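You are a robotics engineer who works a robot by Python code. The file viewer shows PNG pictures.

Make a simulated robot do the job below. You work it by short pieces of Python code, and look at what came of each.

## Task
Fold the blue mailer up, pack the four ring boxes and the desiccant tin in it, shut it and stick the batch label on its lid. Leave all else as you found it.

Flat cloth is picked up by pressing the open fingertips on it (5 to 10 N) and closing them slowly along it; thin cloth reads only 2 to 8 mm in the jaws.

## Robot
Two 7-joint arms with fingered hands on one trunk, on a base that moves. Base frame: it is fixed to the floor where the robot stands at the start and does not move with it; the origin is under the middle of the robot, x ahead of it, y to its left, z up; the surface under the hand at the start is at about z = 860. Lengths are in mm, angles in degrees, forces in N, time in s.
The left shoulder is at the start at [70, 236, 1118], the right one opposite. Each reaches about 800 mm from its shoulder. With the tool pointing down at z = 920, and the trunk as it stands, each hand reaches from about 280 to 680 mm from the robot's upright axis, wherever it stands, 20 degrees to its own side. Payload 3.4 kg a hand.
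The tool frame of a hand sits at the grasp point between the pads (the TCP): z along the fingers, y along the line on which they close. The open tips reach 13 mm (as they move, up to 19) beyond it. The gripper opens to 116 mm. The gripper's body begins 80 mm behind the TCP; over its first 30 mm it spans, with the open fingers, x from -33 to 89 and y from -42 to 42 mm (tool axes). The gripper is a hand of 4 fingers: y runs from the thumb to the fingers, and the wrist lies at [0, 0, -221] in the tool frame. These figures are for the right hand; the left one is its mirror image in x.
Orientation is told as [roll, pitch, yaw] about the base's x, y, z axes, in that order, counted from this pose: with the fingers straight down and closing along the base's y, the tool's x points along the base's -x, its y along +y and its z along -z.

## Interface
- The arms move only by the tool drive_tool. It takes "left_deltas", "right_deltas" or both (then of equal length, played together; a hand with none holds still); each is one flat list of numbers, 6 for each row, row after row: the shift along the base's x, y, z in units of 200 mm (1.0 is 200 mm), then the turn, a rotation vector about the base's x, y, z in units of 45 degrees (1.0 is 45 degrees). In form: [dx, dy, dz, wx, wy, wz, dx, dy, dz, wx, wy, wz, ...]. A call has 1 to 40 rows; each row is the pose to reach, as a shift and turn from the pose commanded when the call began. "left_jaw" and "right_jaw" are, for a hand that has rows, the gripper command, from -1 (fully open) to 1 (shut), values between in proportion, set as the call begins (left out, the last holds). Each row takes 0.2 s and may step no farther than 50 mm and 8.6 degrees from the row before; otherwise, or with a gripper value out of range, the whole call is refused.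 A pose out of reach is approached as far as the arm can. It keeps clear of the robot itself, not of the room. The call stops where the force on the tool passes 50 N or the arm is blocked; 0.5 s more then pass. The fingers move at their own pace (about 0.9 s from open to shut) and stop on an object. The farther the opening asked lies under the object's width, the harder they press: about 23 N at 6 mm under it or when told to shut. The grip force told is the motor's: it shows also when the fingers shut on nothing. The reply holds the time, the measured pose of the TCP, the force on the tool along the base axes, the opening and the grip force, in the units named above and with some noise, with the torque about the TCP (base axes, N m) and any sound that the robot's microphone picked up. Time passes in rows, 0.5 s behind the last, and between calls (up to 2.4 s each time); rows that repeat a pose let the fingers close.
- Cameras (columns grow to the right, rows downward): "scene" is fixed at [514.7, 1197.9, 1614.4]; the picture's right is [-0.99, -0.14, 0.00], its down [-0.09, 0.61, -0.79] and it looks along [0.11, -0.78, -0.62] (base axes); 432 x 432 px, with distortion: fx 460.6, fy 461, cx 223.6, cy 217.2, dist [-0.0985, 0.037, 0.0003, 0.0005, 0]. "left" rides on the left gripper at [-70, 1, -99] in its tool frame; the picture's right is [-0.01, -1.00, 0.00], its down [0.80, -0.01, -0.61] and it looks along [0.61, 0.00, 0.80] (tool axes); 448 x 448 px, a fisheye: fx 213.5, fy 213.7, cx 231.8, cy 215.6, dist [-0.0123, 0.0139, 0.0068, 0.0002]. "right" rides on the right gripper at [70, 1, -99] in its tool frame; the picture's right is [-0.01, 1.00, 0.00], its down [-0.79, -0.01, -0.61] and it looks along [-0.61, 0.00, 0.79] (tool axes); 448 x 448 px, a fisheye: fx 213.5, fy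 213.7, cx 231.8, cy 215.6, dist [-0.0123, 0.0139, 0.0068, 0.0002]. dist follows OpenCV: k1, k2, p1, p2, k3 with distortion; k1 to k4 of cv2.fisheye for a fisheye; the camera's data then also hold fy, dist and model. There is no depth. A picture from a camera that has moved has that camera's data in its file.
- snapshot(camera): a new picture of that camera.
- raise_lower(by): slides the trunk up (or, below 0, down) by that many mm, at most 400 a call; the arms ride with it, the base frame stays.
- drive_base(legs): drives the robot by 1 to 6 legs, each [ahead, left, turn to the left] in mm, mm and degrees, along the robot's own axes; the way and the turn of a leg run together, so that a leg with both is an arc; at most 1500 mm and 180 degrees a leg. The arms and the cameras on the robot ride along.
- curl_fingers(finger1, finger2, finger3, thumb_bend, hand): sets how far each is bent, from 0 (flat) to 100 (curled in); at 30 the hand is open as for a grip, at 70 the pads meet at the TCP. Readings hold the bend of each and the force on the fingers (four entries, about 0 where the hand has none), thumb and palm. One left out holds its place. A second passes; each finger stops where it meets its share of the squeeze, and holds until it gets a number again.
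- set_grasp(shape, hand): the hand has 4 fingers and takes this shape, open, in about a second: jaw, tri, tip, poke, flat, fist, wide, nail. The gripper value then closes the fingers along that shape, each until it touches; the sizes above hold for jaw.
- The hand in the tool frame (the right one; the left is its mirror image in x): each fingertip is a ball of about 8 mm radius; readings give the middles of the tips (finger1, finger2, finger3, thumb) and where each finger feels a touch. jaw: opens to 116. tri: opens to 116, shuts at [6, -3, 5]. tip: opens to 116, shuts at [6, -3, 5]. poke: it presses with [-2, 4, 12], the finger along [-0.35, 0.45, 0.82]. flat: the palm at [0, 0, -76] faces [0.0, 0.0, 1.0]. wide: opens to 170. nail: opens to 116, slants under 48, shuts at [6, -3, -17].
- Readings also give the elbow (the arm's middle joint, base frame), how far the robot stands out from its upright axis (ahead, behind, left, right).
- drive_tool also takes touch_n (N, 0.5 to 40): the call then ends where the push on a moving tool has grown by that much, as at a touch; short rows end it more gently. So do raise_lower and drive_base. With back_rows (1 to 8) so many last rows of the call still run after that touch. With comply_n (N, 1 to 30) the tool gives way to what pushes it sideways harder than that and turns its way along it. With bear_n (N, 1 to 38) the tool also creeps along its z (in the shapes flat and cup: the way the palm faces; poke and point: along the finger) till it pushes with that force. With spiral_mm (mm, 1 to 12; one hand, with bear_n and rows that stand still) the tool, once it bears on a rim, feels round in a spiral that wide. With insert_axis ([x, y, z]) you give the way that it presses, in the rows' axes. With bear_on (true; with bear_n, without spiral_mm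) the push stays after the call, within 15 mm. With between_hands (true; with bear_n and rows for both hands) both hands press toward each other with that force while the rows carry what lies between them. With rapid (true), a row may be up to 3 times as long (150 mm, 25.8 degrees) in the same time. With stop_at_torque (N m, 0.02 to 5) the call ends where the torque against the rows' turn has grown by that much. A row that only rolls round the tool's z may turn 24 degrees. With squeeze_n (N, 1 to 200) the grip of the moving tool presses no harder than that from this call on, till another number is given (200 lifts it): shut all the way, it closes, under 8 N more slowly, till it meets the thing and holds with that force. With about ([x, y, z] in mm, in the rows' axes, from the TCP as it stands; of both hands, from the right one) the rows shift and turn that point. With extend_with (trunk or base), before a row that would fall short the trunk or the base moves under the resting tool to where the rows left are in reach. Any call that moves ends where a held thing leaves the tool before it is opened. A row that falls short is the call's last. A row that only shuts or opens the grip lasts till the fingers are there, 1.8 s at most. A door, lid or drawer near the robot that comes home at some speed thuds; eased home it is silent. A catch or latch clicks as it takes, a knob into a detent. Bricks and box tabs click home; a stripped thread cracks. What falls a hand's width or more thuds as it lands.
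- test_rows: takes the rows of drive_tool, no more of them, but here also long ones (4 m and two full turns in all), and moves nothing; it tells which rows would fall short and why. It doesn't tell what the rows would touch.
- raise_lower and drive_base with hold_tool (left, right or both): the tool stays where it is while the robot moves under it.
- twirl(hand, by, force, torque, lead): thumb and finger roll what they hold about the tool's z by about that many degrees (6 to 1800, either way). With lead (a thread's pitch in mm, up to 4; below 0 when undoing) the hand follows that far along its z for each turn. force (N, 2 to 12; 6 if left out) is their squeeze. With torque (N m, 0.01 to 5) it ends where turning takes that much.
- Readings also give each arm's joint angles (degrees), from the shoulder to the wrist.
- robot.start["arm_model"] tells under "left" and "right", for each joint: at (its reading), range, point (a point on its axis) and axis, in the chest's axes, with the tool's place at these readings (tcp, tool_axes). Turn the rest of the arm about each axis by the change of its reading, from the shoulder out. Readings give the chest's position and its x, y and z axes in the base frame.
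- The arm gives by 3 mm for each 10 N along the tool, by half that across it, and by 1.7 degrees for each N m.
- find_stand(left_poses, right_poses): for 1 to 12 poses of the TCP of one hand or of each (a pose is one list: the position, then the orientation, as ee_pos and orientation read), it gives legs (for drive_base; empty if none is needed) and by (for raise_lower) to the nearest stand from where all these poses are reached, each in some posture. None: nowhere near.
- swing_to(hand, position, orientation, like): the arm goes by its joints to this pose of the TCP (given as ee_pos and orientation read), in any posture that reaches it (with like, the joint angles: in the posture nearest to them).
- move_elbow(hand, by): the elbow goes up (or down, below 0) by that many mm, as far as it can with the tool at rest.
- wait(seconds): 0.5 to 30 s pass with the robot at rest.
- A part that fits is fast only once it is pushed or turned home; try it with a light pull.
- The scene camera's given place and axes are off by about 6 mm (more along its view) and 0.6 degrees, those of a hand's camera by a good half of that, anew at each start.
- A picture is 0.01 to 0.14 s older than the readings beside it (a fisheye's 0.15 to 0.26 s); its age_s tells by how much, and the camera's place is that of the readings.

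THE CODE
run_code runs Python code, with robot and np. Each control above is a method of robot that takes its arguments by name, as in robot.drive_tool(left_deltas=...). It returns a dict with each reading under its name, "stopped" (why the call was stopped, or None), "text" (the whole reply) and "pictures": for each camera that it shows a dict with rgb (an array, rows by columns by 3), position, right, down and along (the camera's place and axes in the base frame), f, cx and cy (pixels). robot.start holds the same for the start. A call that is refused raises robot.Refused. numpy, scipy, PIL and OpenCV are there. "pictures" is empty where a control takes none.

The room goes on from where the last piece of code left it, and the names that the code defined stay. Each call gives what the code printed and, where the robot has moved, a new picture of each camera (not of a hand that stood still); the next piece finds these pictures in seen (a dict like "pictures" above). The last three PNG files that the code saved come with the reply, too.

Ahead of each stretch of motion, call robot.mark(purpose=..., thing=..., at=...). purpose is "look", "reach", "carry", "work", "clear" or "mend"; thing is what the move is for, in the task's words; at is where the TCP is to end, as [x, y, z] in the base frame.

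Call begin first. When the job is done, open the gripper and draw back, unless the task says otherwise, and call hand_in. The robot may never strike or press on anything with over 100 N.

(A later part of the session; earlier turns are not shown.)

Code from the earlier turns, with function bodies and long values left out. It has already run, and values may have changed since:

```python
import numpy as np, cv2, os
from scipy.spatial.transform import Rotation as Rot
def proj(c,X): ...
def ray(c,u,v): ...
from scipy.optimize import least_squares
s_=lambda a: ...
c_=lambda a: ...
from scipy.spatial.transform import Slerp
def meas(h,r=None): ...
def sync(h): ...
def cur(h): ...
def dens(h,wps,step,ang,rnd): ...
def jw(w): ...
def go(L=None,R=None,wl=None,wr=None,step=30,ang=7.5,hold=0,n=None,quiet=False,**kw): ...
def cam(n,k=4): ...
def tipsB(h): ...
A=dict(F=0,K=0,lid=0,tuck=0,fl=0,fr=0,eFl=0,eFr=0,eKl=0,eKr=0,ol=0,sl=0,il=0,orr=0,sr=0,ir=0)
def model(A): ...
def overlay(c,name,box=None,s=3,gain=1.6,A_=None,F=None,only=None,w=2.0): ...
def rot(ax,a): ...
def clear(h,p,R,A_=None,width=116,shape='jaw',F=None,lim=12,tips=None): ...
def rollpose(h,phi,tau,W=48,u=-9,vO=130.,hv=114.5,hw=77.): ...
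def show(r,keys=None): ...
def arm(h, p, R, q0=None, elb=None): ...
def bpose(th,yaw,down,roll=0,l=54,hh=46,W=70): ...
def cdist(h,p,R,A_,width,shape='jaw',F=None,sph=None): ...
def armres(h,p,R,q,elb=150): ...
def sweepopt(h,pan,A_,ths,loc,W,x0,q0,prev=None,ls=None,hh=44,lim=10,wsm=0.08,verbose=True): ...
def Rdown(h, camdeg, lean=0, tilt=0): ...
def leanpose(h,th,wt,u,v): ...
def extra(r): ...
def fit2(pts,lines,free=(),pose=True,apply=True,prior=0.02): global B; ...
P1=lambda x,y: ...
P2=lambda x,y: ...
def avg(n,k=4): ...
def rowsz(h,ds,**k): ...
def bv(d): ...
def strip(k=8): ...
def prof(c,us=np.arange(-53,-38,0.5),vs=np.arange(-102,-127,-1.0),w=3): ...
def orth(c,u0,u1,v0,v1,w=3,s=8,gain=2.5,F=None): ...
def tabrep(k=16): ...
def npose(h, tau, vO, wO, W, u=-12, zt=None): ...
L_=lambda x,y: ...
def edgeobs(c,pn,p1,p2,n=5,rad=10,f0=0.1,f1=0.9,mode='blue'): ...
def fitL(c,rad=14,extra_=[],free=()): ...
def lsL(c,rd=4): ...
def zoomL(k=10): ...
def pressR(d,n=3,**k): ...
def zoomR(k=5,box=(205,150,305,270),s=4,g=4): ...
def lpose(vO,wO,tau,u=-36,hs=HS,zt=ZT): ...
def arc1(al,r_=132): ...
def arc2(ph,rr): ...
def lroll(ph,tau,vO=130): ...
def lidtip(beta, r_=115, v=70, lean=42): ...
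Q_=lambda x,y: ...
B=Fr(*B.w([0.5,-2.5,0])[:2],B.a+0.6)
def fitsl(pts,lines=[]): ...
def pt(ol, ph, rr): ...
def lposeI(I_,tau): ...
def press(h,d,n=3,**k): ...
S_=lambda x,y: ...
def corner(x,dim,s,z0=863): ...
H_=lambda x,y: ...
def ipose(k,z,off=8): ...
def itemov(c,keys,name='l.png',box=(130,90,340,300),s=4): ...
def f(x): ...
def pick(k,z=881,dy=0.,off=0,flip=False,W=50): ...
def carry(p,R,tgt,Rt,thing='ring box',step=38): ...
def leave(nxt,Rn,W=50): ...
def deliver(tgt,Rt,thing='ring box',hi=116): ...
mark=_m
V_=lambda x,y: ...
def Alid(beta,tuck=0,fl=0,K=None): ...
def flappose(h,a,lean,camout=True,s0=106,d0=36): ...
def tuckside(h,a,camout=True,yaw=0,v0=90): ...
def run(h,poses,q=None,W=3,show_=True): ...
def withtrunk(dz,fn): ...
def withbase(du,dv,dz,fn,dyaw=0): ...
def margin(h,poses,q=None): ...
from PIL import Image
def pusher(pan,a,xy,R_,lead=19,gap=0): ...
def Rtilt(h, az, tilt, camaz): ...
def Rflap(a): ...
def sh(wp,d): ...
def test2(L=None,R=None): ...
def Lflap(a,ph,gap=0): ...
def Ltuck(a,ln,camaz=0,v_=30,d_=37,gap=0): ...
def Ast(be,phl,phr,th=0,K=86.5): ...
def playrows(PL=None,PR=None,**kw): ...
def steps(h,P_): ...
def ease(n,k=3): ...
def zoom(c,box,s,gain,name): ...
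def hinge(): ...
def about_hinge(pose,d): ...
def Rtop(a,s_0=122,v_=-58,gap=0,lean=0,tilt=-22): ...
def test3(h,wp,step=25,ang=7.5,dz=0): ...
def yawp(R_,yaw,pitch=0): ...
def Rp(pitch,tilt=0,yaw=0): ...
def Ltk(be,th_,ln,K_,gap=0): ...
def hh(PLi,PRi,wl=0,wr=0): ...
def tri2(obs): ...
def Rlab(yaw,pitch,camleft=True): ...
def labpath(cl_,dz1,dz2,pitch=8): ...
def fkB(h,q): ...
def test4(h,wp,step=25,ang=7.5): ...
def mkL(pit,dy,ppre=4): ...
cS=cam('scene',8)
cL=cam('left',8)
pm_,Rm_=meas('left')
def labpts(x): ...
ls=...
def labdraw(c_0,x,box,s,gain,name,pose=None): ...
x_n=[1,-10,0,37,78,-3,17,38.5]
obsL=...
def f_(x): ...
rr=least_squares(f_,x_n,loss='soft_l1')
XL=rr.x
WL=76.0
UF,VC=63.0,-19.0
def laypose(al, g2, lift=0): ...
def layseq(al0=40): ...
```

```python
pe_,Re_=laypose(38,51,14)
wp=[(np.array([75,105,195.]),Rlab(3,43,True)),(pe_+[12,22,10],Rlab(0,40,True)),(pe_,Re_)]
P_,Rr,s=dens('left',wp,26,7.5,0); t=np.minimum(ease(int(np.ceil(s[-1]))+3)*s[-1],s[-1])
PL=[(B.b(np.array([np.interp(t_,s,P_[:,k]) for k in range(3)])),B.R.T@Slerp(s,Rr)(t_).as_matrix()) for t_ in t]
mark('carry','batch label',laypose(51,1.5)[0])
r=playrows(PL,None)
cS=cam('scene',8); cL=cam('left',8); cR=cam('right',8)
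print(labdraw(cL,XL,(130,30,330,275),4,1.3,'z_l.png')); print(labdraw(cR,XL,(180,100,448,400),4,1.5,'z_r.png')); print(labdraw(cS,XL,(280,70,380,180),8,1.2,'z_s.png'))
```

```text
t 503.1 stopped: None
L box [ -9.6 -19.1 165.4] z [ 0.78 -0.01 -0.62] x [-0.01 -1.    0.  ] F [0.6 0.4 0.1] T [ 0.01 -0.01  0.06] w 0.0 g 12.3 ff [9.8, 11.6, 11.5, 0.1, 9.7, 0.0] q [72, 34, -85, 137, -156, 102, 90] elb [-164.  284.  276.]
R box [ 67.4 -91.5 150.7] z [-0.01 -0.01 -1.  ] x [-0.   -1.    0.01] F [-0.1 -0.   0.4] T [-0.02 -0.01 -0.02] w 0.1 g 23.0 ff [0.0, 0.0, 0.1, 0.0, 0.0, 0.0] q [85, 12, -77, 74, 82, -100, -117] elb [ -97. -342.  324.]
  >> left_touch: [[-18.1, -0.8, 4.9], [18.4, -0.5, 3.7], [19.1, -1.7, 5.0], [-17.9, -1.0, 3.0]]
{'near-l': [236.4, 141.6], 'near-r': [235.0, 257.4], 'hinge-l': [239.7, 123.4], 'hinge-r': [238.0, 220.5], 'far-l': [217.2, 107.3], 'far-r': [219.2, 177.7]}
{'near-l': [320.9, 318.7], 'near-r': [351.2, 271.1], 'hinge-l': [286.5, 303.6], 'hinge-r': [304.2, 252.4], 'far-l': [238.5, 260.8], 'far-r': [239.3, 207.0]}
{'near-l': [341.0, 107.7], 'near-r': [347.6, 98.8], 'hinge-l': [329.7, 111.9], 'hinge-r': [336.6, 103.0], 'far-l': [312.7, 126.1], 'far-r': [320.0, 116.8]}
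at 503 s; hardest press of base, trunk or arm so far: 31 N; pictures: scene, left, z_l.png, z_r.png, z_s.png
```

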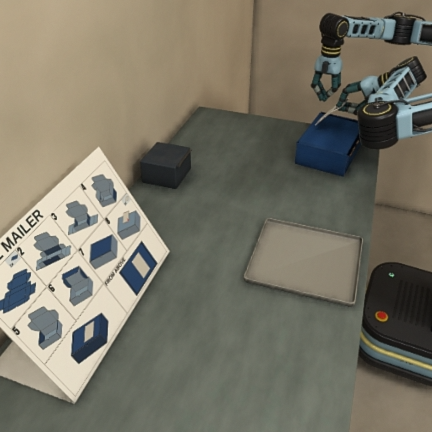

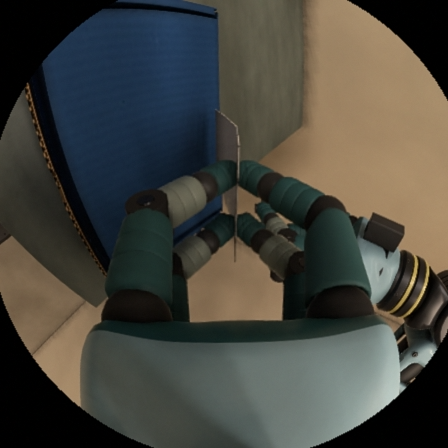

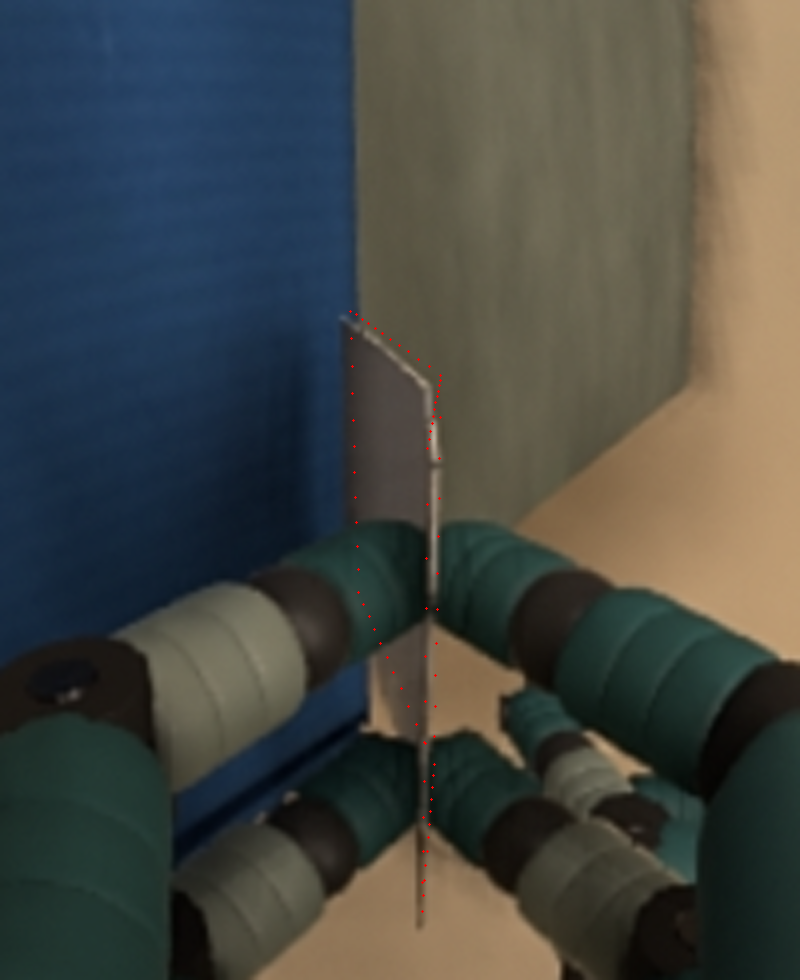

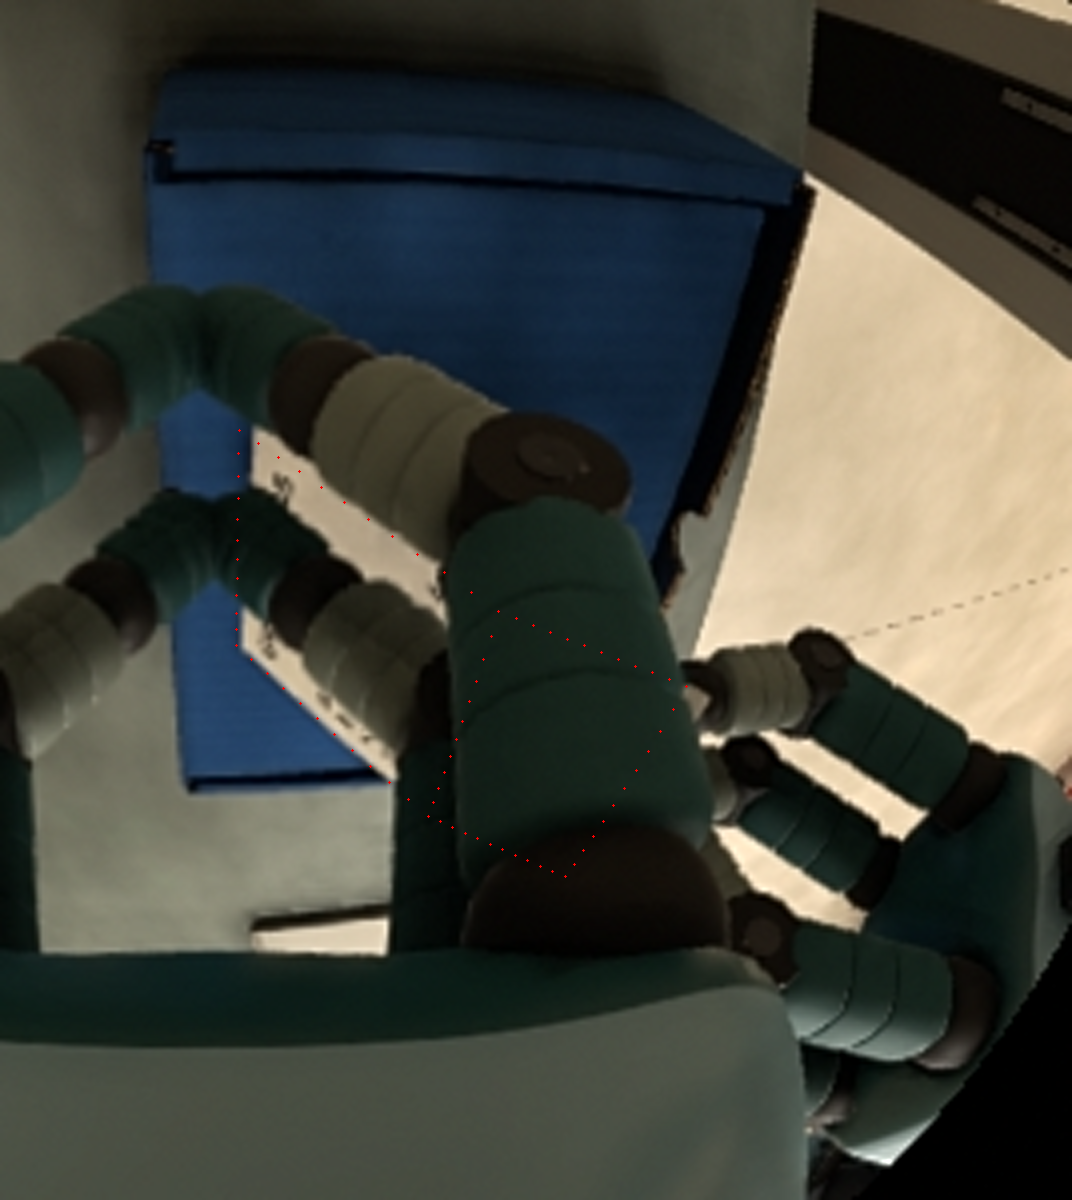

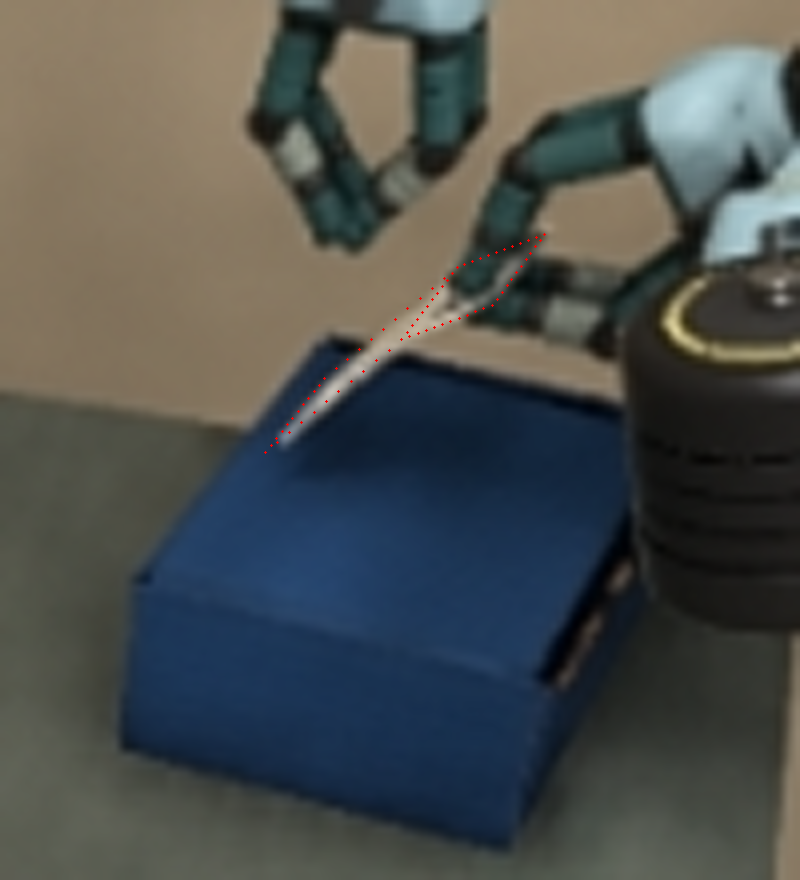

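```python
pm_,Rm_=meas('left')
obsL=[(cL,'far-l',(215.2,108.8)),(cL,'hinge-l',(237,125.5)),(cL,'near-r',(234.5,261.5)),(cL,'near-l',(238.7,145.3)),(cS,'far-l',(314.5,125)),(cR,'far-l',(240.3,261.7))]
obsE=[(cR,'far-l','far-r',(242.8,206.5)),(cR,'far-l','far-r',(242.6,220)),(cR,'far-l','hinge-l',(278.2,294.5)),(cL,'far-r','hinge-r',(226,204))]
def f_(x):
    o=labpts(x[:8]); res=[]; dR=np.array([x[8],x[9],0]); roll=rot([0,0,1],x[10])
    W_=lambda c_0,k: pm_+Rm_@roll@o[k]+(bv(dR) if c_0 is cR else 0)
    for c_0,k,uv in obsL: res+=list((proj(c_0,W_(c_0,k)).ravel()-uv)*(0.5 if c_0 is cS else 1))
    for c_0,k1,k2,uv in obsE:
        n=np.cross(W_(c_0,k1)-c_0['position'],W_(c_0,k2)-c_0['position']); n/=np.linalg.norm(n); res.append(c_0['f']*n@ray(c_0,*uv))
    return np.r_[res,(x[3]+x[4]-114.6)*0.7,(x[7]-38.5)*1.0,(x[3]-38)*0.3,(x[1]+9)*0.3,x[2]*0.1,x[8]*0.4,x[9]*0.4,x[10]*0.5]
rr=least_squares(f_,np.r_[XL,0,0,0],loss='soft_l1'); print(rr.x.round(1),rr.fun.round(1))
o=labpts(rr.x[:8]); print({k:B.b(pm_+Rm_@v_).round(1).tolist() for k,v_ in o.items()})
```

```text
[ 0.2 -9.6 -0.3 38.3 75.6 -0.8 14.  38.3  0.   1.6  0.6] [ 0.  -0.2  0.7  0.3  1.1  0.3  0.5 -0.2 -0.4  0.6  0.6 -0.5  0.1  0.3 -0.1  0.6 -0.5 -0.2  0.1 -0.2 -0.   0.   0.6  0.3]
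{'near-l': [-16.5, 19.0, 172.0], 'near-r': [-17.0, -57.7, 171.7], 'hinge-l': [13.9, 18.8, 148.6], 'hinge-r': [13.3, -57.9, 148.4], 'far-l': [59.9, 18.7, 88.7], 'far-r': [59.4, -58.0, 88.5]}
at 503 s; hardest press of base, trunk or arm so far: 31 N; pictures: none, as the robot has not moved
```

```python
XL=rr.x[:8].copy()
wp=[laypose(38,52,0),laypose(40,42),laypose(42,31),laypose(45,19),laypose(48,8),laypose(50,1.2)]
P_,Rr,s=dens('left',wp,10,7.5,0); tt=ease(12); t=np.minimum(tt*s[-1],s[-1])
PL=[(B.b(np.array([np.interp(t_,s,P_[:,k]) for k in range(3)])),B.R.T@Slerp(s,Rr)(t_).as_matrix()) for t_ in t]
Rpr=Rdown('right',270,-10,0); pr0,Rr0=cur('right'); ph_=np.array([48.5,-19,99.]); sl=Slerp([0,1],Rot.from_matrix([Rr0,Rpr]))
PR=[]
for t_ in tt:
    f_=np.clip((t_-0.1)/0.9,0,1); g_=np.clip((t_-0.35)/0.65,0,1)
    PR.append((np.array([pr0[0]+(ph_[0]-pr0[0])*g_,pr0[1]+(ph_[1]-pr0[1])*f_,pr0[2]+(ph_[2]-pr0[2])*g_]),sl(f_).as_matrix()))
for a_,b_ in zip(PL,PR): print(a_[0].round(),b_[0].round(),hh(a_,b_),clear('left',*a_,A,0,lim=10))
print(hh(PL[-1],(ph_-[0,0,13],Rpr),14,0)); test2(L=PL,R=PR)
```

```text
[-10. -20. 163.] [ 68. -90. 150.] 26.0 []
[ -9. -19. 159.] [ 68. -90. 150.] 26.0 []
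[ -7. -19. 153.] [ 68. -85. 150.] 23.0 []
[-12. -19. 147.] [ 68. -76. 150.] 24.0 []
[-18. -19. 141.] [ 67. -67. 147.] 26.0 []
[-23. -19. 135.] [ 64. -59. 138.] 26.0 []
[-26. -19. 127.] [ 60. -50. 129.] 26.0 []
[-30. -19. 119.] [ 57. -41. 121.] 28.0 []
[-31. -19. 111.] [ 54. -32. 112.] 25.0 []
[-32. -19. 105.] [ 51. -26. 106.] 21.0 []
[-32. -19. 101.] [ 49. -21. 101.] 19.0 [('lid', 'tip1', 8.0)]
[-32. -19.  99.] [ 48. -19.  99.] 17.0 [('lid', 'tip1', 5.9)]
14.0
TEST every row is in reach | []
at 503 s; hardest press of base, trunk or arm so far: 31 N; pictures: scene
```

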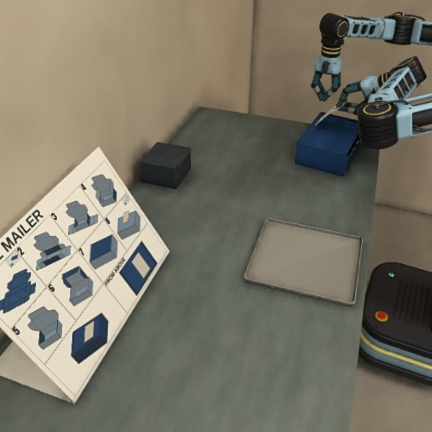

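```python
r=playrows(PL,PR); print(tipsB('left'),tipsB('right'))
cS=cam('scene',8); cL=cam('left',8); cR=cam('right',8)
xx=XL.copy(); xx[6]=-48.5
print(labdraw(cL,xx,(130,30,350,275),4,1.3,'z_l.png')); print(labdraw(cR,xx,(130,100,448,340),3,1.5,'z_r.png')); print(labdraw(cS,xx,(280,70,380,180),8,1.2,'z_s.png'))
```

```text
t 505.9 stopped: None
L box [-31.8 -17.3  98.4] z [ 0.64 -0.   -0.77] x [-0. -1.  0.] F [-0.9 -0.5  0.4] T [0.   0.02 0.04] w 0.0 g 11.2 ff [9.7, 11.8, 11.6, 0.0, 9.6, 0.0] q [77, 34, -96, 134, -147, 94, 97] elb [-162.  286.  289.]
R box [ 48.7 -19.8  99.3] z [-0.18 -0.01 -0.98] x [-0.   -1.    0.01] F [-0.4 -0.7  0.2] T [-0.03 -0.02 -0.01] w 0.1 g 22.7 ff [0.0, 0.0, 0.0, 0.0, 0.0, 0.0] q [81, -6, -78, 49, 83, -99, -123] elb [-108. -257.  312.]
  >> left_touch: [[-18.6, -1.6, 4.8], [17.9, 0.4, 3.8], [18.9, -0.5, 5.2], [-17.7, -1.0, 3.1]]
[[-32.3   1.7  92.8]
 [-32.6 -36.4  92. ]
 [-23.8 -36.4  98.7]
 [-25.3   1.6 100. ]] [[ 44.7 -38.9  96.2]
 [ 42.2  -1.1  94.4]
 [ 51.9  -1.   94.5]
 [ 53.8 -38.7  94.3]]
{'near-l': [235.6, 147.0], 'near-r': [234.6, 261.7], 'hinge-l': [234.8, 127.5], 'hinge-r': [234.3, 224.8], 'far-l': [299.4, 117.0], 'far-r': [289.3, 192.5]}
{'near-l': [339.5, 247.3], 'near-r': [369.6, 158.8], 'hinge-l': [299.4, 229.2], 'hinge-r': [315.5, 142.1], 'far-l': [210.7, 240.1], 'far-r': [201.4, 146.0]}
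{'near-l': [344.6, 128.6], 'near-r': [350.8, 118.8], 'hinge-l': [335.2, 135.1], 'hinge-r': [341.7, 125.2], 'far-l': [312.1, 130.2], 'far-r': [319.3, 120.6]}
at 506 s; hardest press of base, trunk or arm so far: 31 N; pictures: scene, right, left, z_l.png, z_r.png, z_s.png
```

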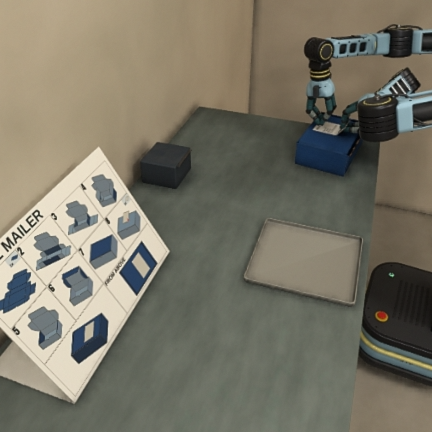

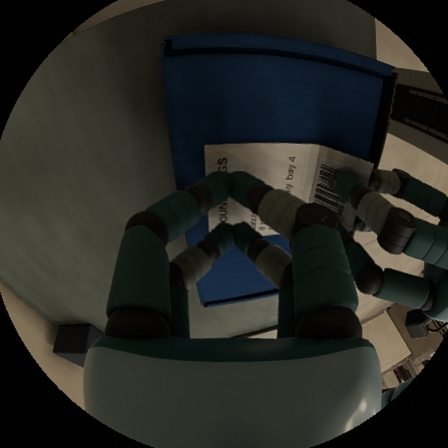

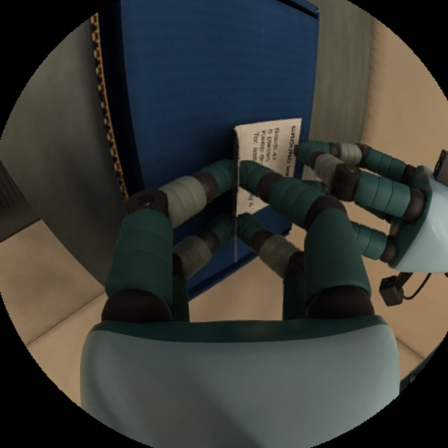

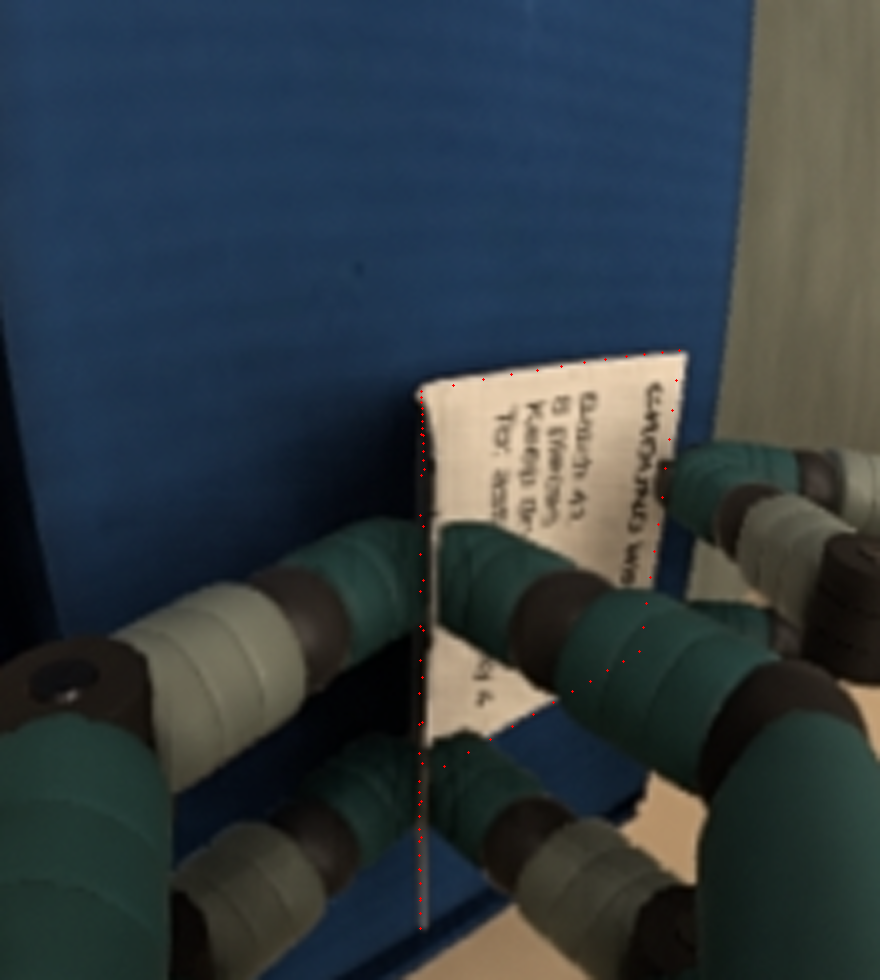

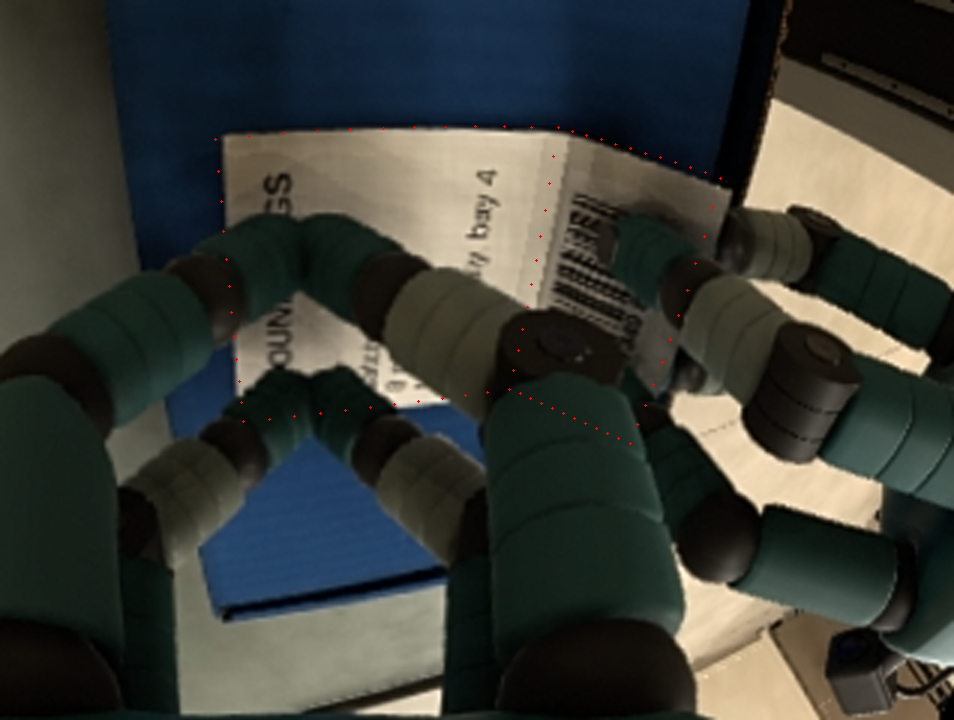

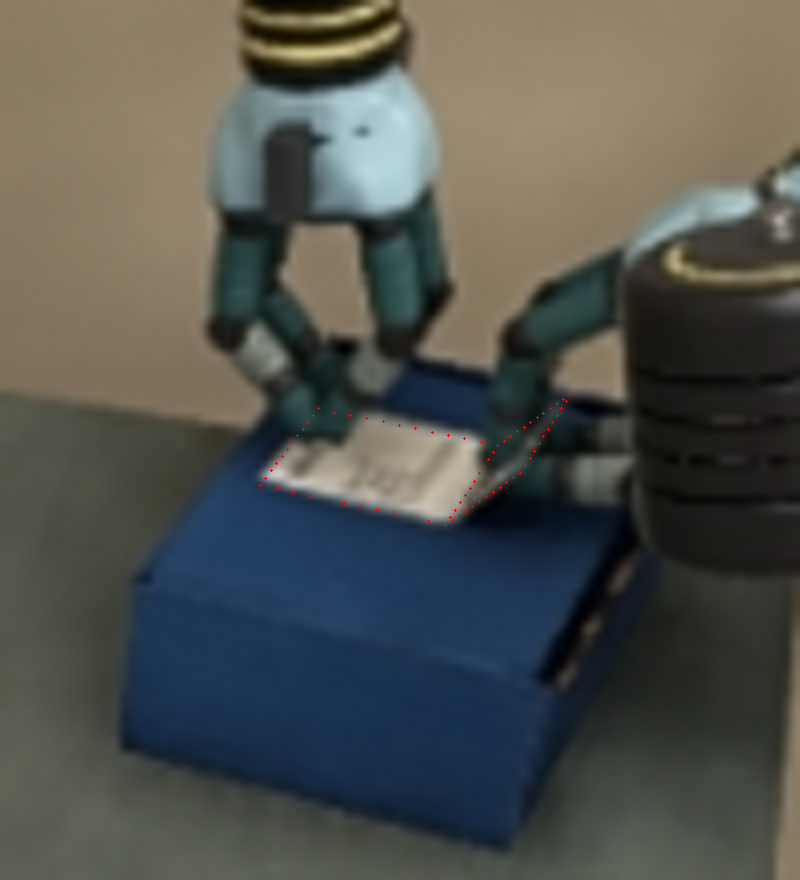

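```python
mark('work','batch label',[47,-19,87])
r=rowsz('right',[np.array([0,0,-d_]) for d_ in (4,8,10,10,10,10)],bear_n=10,bear_on=True); show(r); sync('right'); print(tipsB('right')); extra(r)
```

```text
t 507.3 stopped: None
L box [-32.2 -17.3  98.1] z [ 0.64 -0.   -0.77] x [-0. -1.  0.] F [-0.8 -1.   0.2] T [-0.01  0.02 -0.02] w 0.0 g 11.9 ff [9.8, 11.8, 11.8, 0.0, 9.3, 0.1] q [76, 34, -96, 134, -147, 94, 97] elb [-163.  288.  288.]
R box [ 47.2 -19.7  89.4] z [-0.17 -0.   -0.99] x [-0. -1.  0.] F [ 0.8 -1.4 10.9] T [ 0.07 -0.07 -0.01] w 0.1 g 23.0 ff [0.0, 0.1, 0.0, 0.0, 0.0, 0.0] q [80, -6, -78, 49, 82, -98, -123] elb [-105. -259.  303.]
  >> left_touch: [[-18.0, -0.9, 4.6], [19.3, -0.3, 4.0], [19.2, -0.7, 5.3], [-18.8, -0.9, 3.1]]
[[ 42.7 -38.5  85.4]
 [ 40.8  -0.9  84.6]
 [ 50.4  -0.8  84.8]
 [ 52.2 -38.5  84.3]]
[] ['stopped', 'text', 'clock', "right joints allow a turn about the tool's z of", 'hardest press of base, trunk or arm so far', 'pictures']
at 507 s; hardest press of base, trunk or arm so far: 31 N; pictures: scene, right
```

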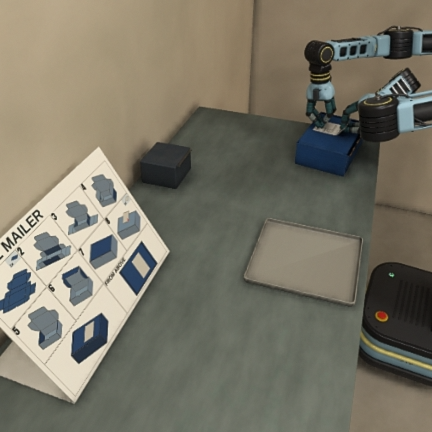

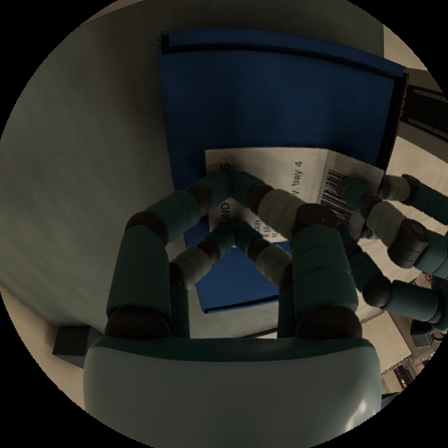

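```python
p0_,R0_=cur('left'); zz=R0_[:,2]
wp=[(p0_-14*zz,R0_),(p0_-38*zz+[-3,0,-3],R0_),(np.array([-55,35,150.]),Rlab(0,58,True)),(np.array([-15,135,175.]),Rlab(0,72,True)),(np.array([20,200,185.]),Rlab(0,80,True))]
P_,Rr,s=dens('left',wp,22,7.5,0); v=np.r_[0.02,0.25,0.45,0.6,0.8,np.ones(int(np.ceil(s[-1]-3))),0.6,0.3]; t=np.minimum(np.cumsum(v)*s[-1]/v.sum(),s[-1])
PL=[(B.b(np.array([np.interp(t_,s,P_[:,k]) for k in range(3)])),B.R.T@Slerp(s,Rr)(t_).as_matrix()) for t_ in t]
print([hh(a_,cur('right'),13,0) for a_ in PL],steps('left',PL)); res=test4('left',wp,step=20); print(res)
if res=='ok':
    mark('clear','batch label',PL[-1][0])
    r=playrows(PL,None,left_jaw=jw(13)); extra(r)
    cS=cam('scene',8); cL=cam('left',8); cR=cam('right',8)
    zoom(cR,(130,100,448,340),3,1.6,'z_r.png'); zoom(cS,(280,70,380,180),8,1.1,'z_s.png')
```

```text
[np.float64(13.0), np.float64(16.0), np.float64(23.0), np.float64(32.0), np.float64(40.0), np.float64(40.0), np.float64(41.0), np.float64(44.0), np.float64(50.0), np.float64(58.0), np.float64(70.0), np.float64(78.0), np.float64(89.0), np.float64(103.0), np.float64(113.0), np.float64(118.0), np.float64(121.0)] [21.7  2.9]
ok
t 512.7 stopped: None
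L box [ 19.7 200.5 184.6] z [ 0.17 -0.   -0.98] x [-0. -1.  0.] F [-0.4 -0.  -0.5] T [0.01 0.01 0.02] w 12.9 g 0.1 ff [0.0, 0.0, 0.1, 0.0, 0.0, 0.0] q [87, 64, -76, 110, -94, 94, 43] elb [-256.  384.  342.]
R box [ 47.5 -19.7  90.9] z [-0.18  0.   -0.98] x [ 0. -1. -0.] F [-2.6  1.  10.7] T [0.22 0.11 0.01] w 0.1 g 23.4 ff [0.1, 0.0, 0.0, 0.0, 0.0, 0.1] q [80, -6, -78, 49, 82, -98, -123] elb [-106. -259.  302.]
[] ['stopped', 'text', 'clock', "left joints allow a turn about the tool's z of", 'hardest press of base, trunk or arm so far', 'pictures']
at 513 s; hardest press of base, trunk or arm so far: 31 N; pictures: scene, left, z_r.png, z_s.png
```

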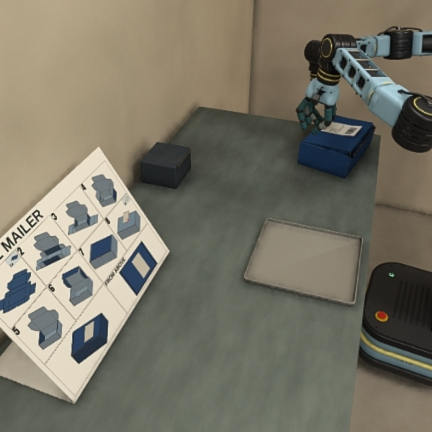

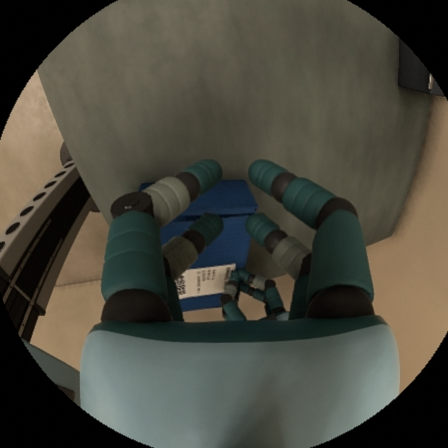

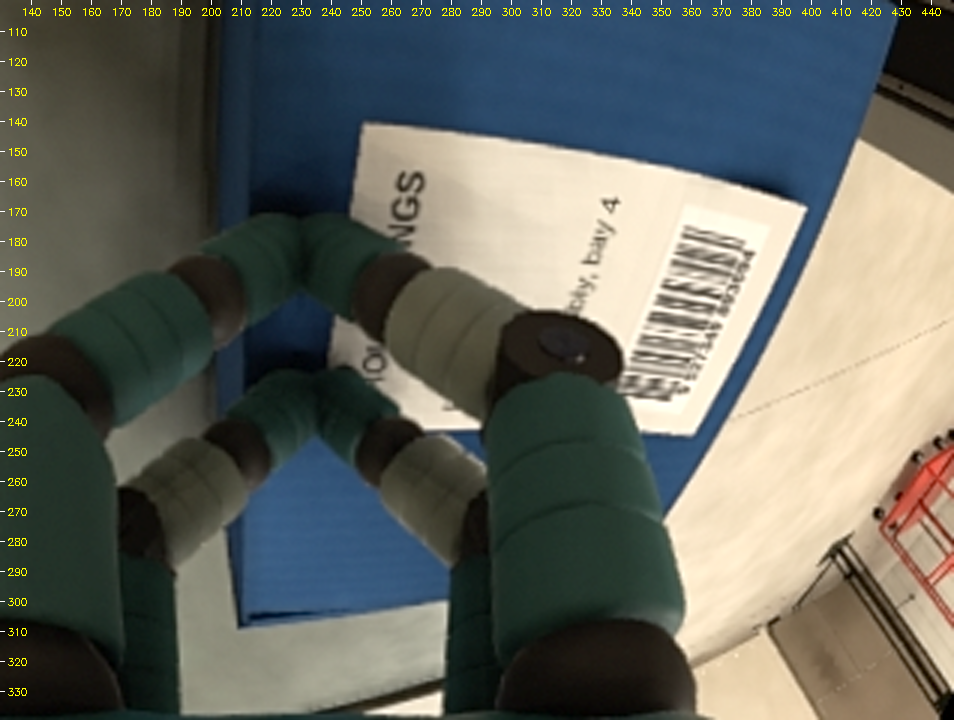

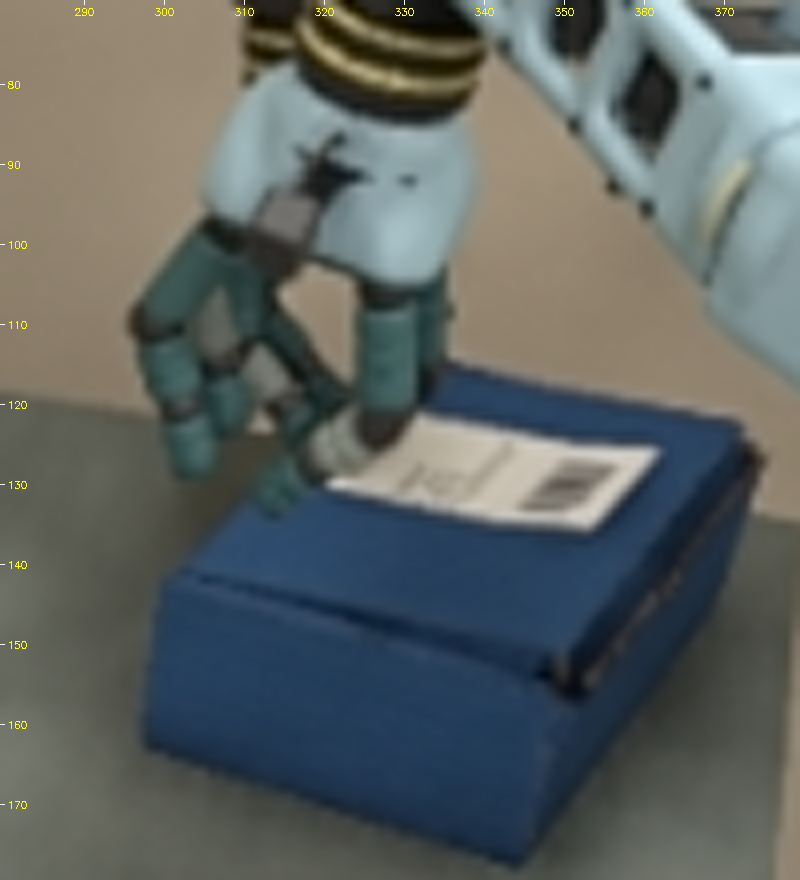

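```python
zoom(cL,(130,170,300,320),6,1.6,'z_l.png')
zoom(cR,(170,0,448,330),3,1.8,'z_r.png')
```

```text
at 513 s; hardest press of base, trunk or arm so far: 31 N; pictures: z_l.png, z_r.png
```

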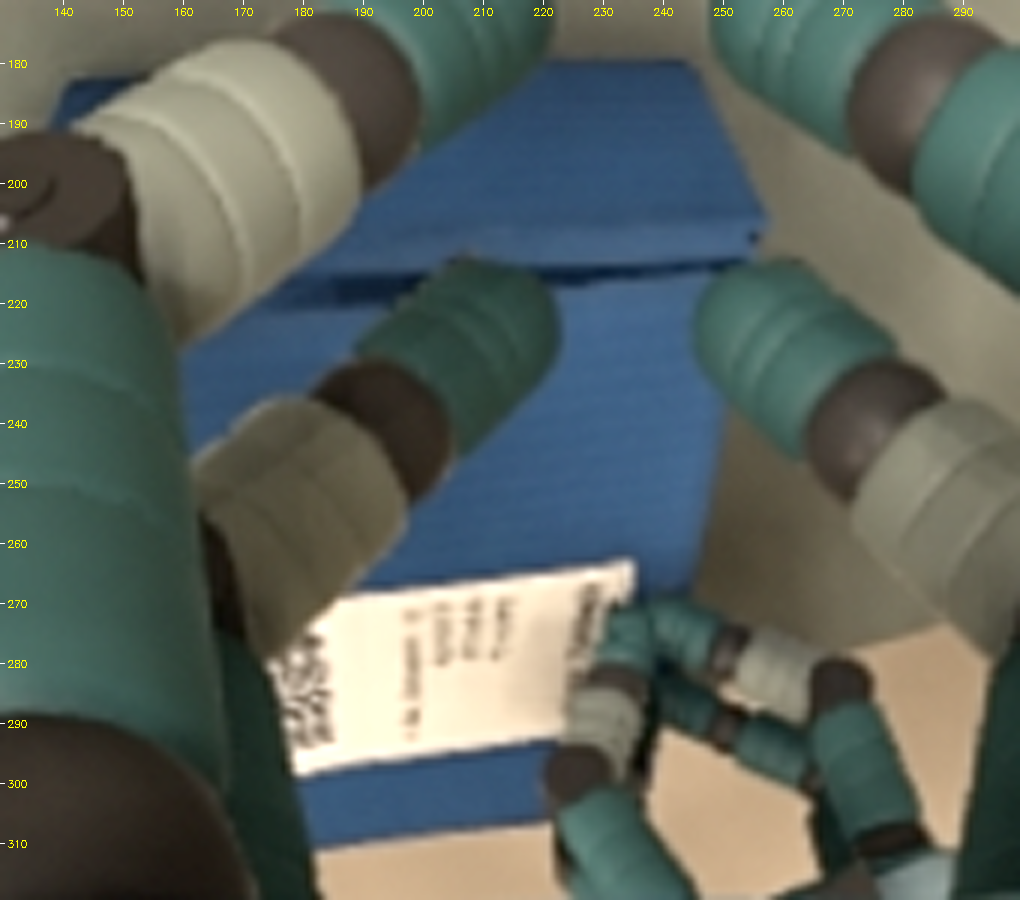

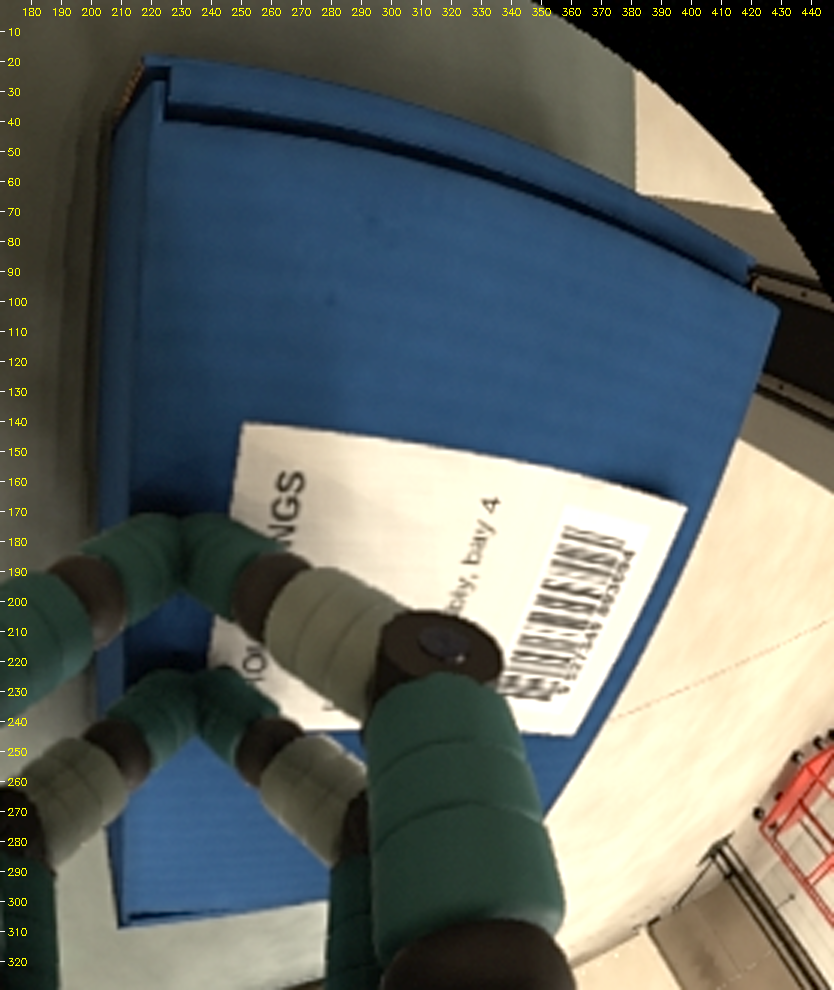

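```python
pts=[(cL,'ol',(78,120.5,0),(244,179.5)),(cL,'ol',(-78,120.5,0),(140.3,182.7)),(cL,'ol',(78,194,0),(257.3,206)),
(cR,'orr',(78,-194,0),(217.5,17.5)),(cR,'ol',(78,195,0),(209.3,308.5)),(cR,'lid',(304,-110,0),(429.5,103)),(cR,'orr',(-78,-194,0),(421.5,87)),
(cS,'ol',(78,120.5,0),(297.5,162.5)),(cS,'ol',(-78,120.5,0),(344.5,178))]
lines=[(cR,'lid',(304,-110,0),(304,110,0),[(416,146),(400,186),(352,270)]),(cL,'sr',(-70,-193,0),(70,-193,0),[(200,308.7),(220,306.5)]),(cR,'lid',(155,-110,0),(300,-110,0),[(240,41),(300,52.5),(380,80)])]
B_before=B
fit2(pts,lines,free=('K','lid'),apply=True,prior=0.002)
print(180-A['K']-A['lid'],B.o,B.a)
Tl=model(A)[0]['lid']
def onlid(c_0,uv,h_=0.5):
    o_=B.b(c_0['position']); d_=B.R.T@ray(c_0,*uv); n=Tl[:3,2]; t_=((Tl[:3,3]-n*h_)-o_)@n/(d_@n); X=o_+d_*t_; l_=np.linalg.inv(Tl)@np.r_[X,1]; return X.round(1),(l_[:2]-[150.5,0]).round(1)
for nm,c_0,uv in (('far-r',cR,(250.3,140)),('near-r',cR,(398.5,168)),('near-l',cR,(360.5,245)),('far-l',cL,(235,262.7)),('near-r S',cS,(362.3,125.7)),('near-l S',cS,(353.5,135.5))): print(nm,onlid(c_0,uv))
print(B.b(tri2([(cR,(398.5,168)),(cS,(362.3,125.7))])[0]),B.b(tri2([(cR,(360.5,245)),(cS,(353.5,135.5))])[0]))
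print(cur('right'),tipsB('right'))
overlay(cR,'o_r.png',s=2,gain=2.0,only=['lid','sl','sr'],w=0); print()
```

```text
fit [-16.7   1.9  -5.1] {'K': 90.7, 'lid': 83.9} res [ 0.5  0.9  1.3  0.9  0.8  1.4  1.7  2.1  0.4 -1.  -0.   0.3 -2.8 -1.7 -0.7  0.7 -0.4  0.6 -0.3 -0.5  0.9 -2.  -2.4 -1.6 -0.   1. ]
5.472151007966687 [ 320.68713621 -117.95980214  860.        ] -24.373611536730696
far-r (array([ 56.9, -56.8,  78.4]), array([ 20. , -56.8]))
near-r (array([-64.2, -52.7,  90. ]), array([141.7, -52.7]))
near-l (array([-63. ,  29.3,  89.9]), array([140.5,  29.3]))
far-l (array([56.9, 24.3, 78.4]), array([20. , 24.3]))
near-r S (array([-53.9, -68.9,  89. ]), array([131.3, -68.9]))
near-l S (array([-52.2,  10.8,  88.8]), array([129.6,  10.8]))
[-56.80927429 -54.81142667  95.42201267] [-55.15962729  23.03984369  95.18701906]
(array([ 65.1939608 , -15.7043152 ,  86.15793937]), array([[ 0.08525887, -0.98121244, -0.17306954],
       [-0.99635176, -0.08330754, -0.01852109],
       [ 0.00375513,  0.17401722, -0.98473545]])) [[ 63.2 -35.   86.9]
 [ 58.1   2.8  86.7]
 [ 66.6   3.   86.6]
 [ 73.2 -34.3  86.6]]
at 513 s; hardest press of base, trunk or arm so far: 31 N; pictures: o_r.png
```

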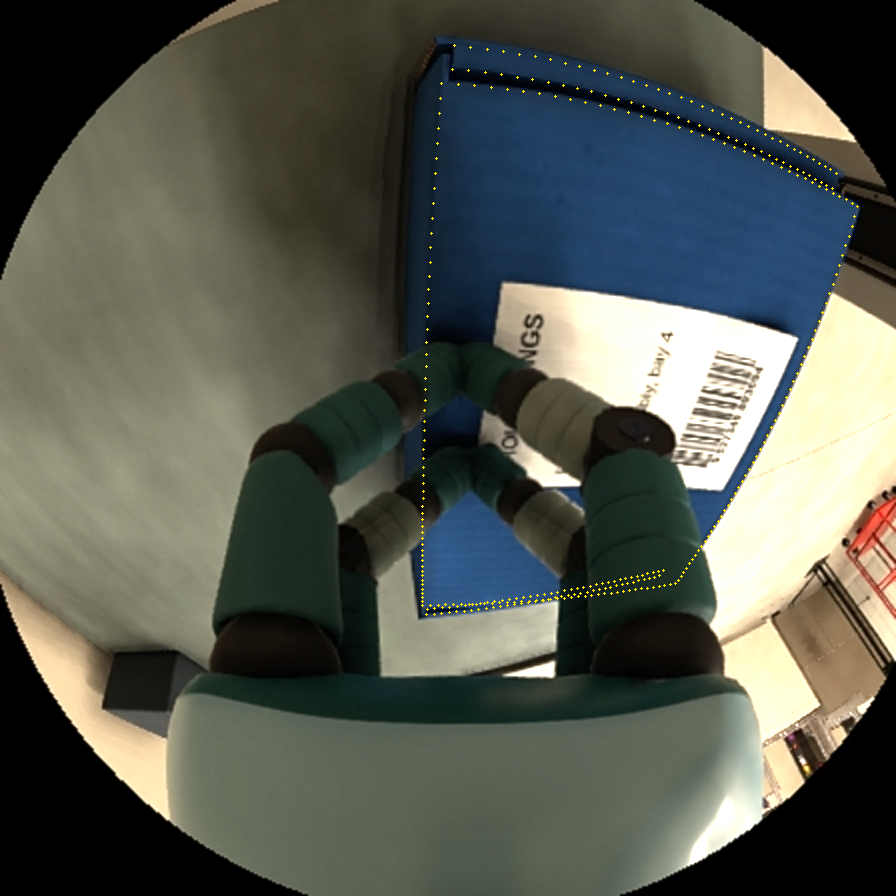

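```python
sync('right'); p0_,R0_=cur('right'); Rup=Rdown('right',270,0,0)
mark('reach','batch label',[-9,-17,112])
wp=[(np.array([p0_[0],p0_[1],102.]),R0_),(np.array([45,-16,116.]),Rdown('right',270,-6,0)),(np.array([-9,-17,120.]),Rup)]
print(test4('right',wp+[(np.array([-9,-17,84.]),Rup)]))
r=go(R=wp,step=14)
cS=cam('scene',8); cR=cam('right',8)
overlay(cR,'o_r.png',s=2,gain=1.8,only=['lid','sl','sr'],w=0); zoom(cS,(280,70,380,185),8,1.1,'z_s.png')
```

```text
ok
t 514.7 stopped: None
L box [ 21.7 200.3 183.5] z [ 0.17  0.01 -0.99] x [ 0.08 -1.    0.  ] F [0.3 0.5 0.1] T [-0.01  0.    0.01] w 12.9 g 0.0 ff [0.1, 0.1, 0.0, 0.0, 0.0, 0.2] q [87, 64, -76, 110, -94, 94, 43] elb [-271.  361.  342.]
R box [ -9.2 -17.5 118.4] z [-0. -0. -1.] x [-0. -1.  0.] F [ 0.9 -0.3  0.3] T [-0.03  0.01  0.  ] w 0.1 g 22.9 ff [0.0, 0.0, 0.0, 0.0, 0.0, 0.1] q [79, 5, -79, 86, 78, -99, -93] elb [ -54. -320.  296.]
at 515 s; hardest press of base, trunk or arm so far: 31 N; pictures: scene, right, o_r.png, z_s.png
```

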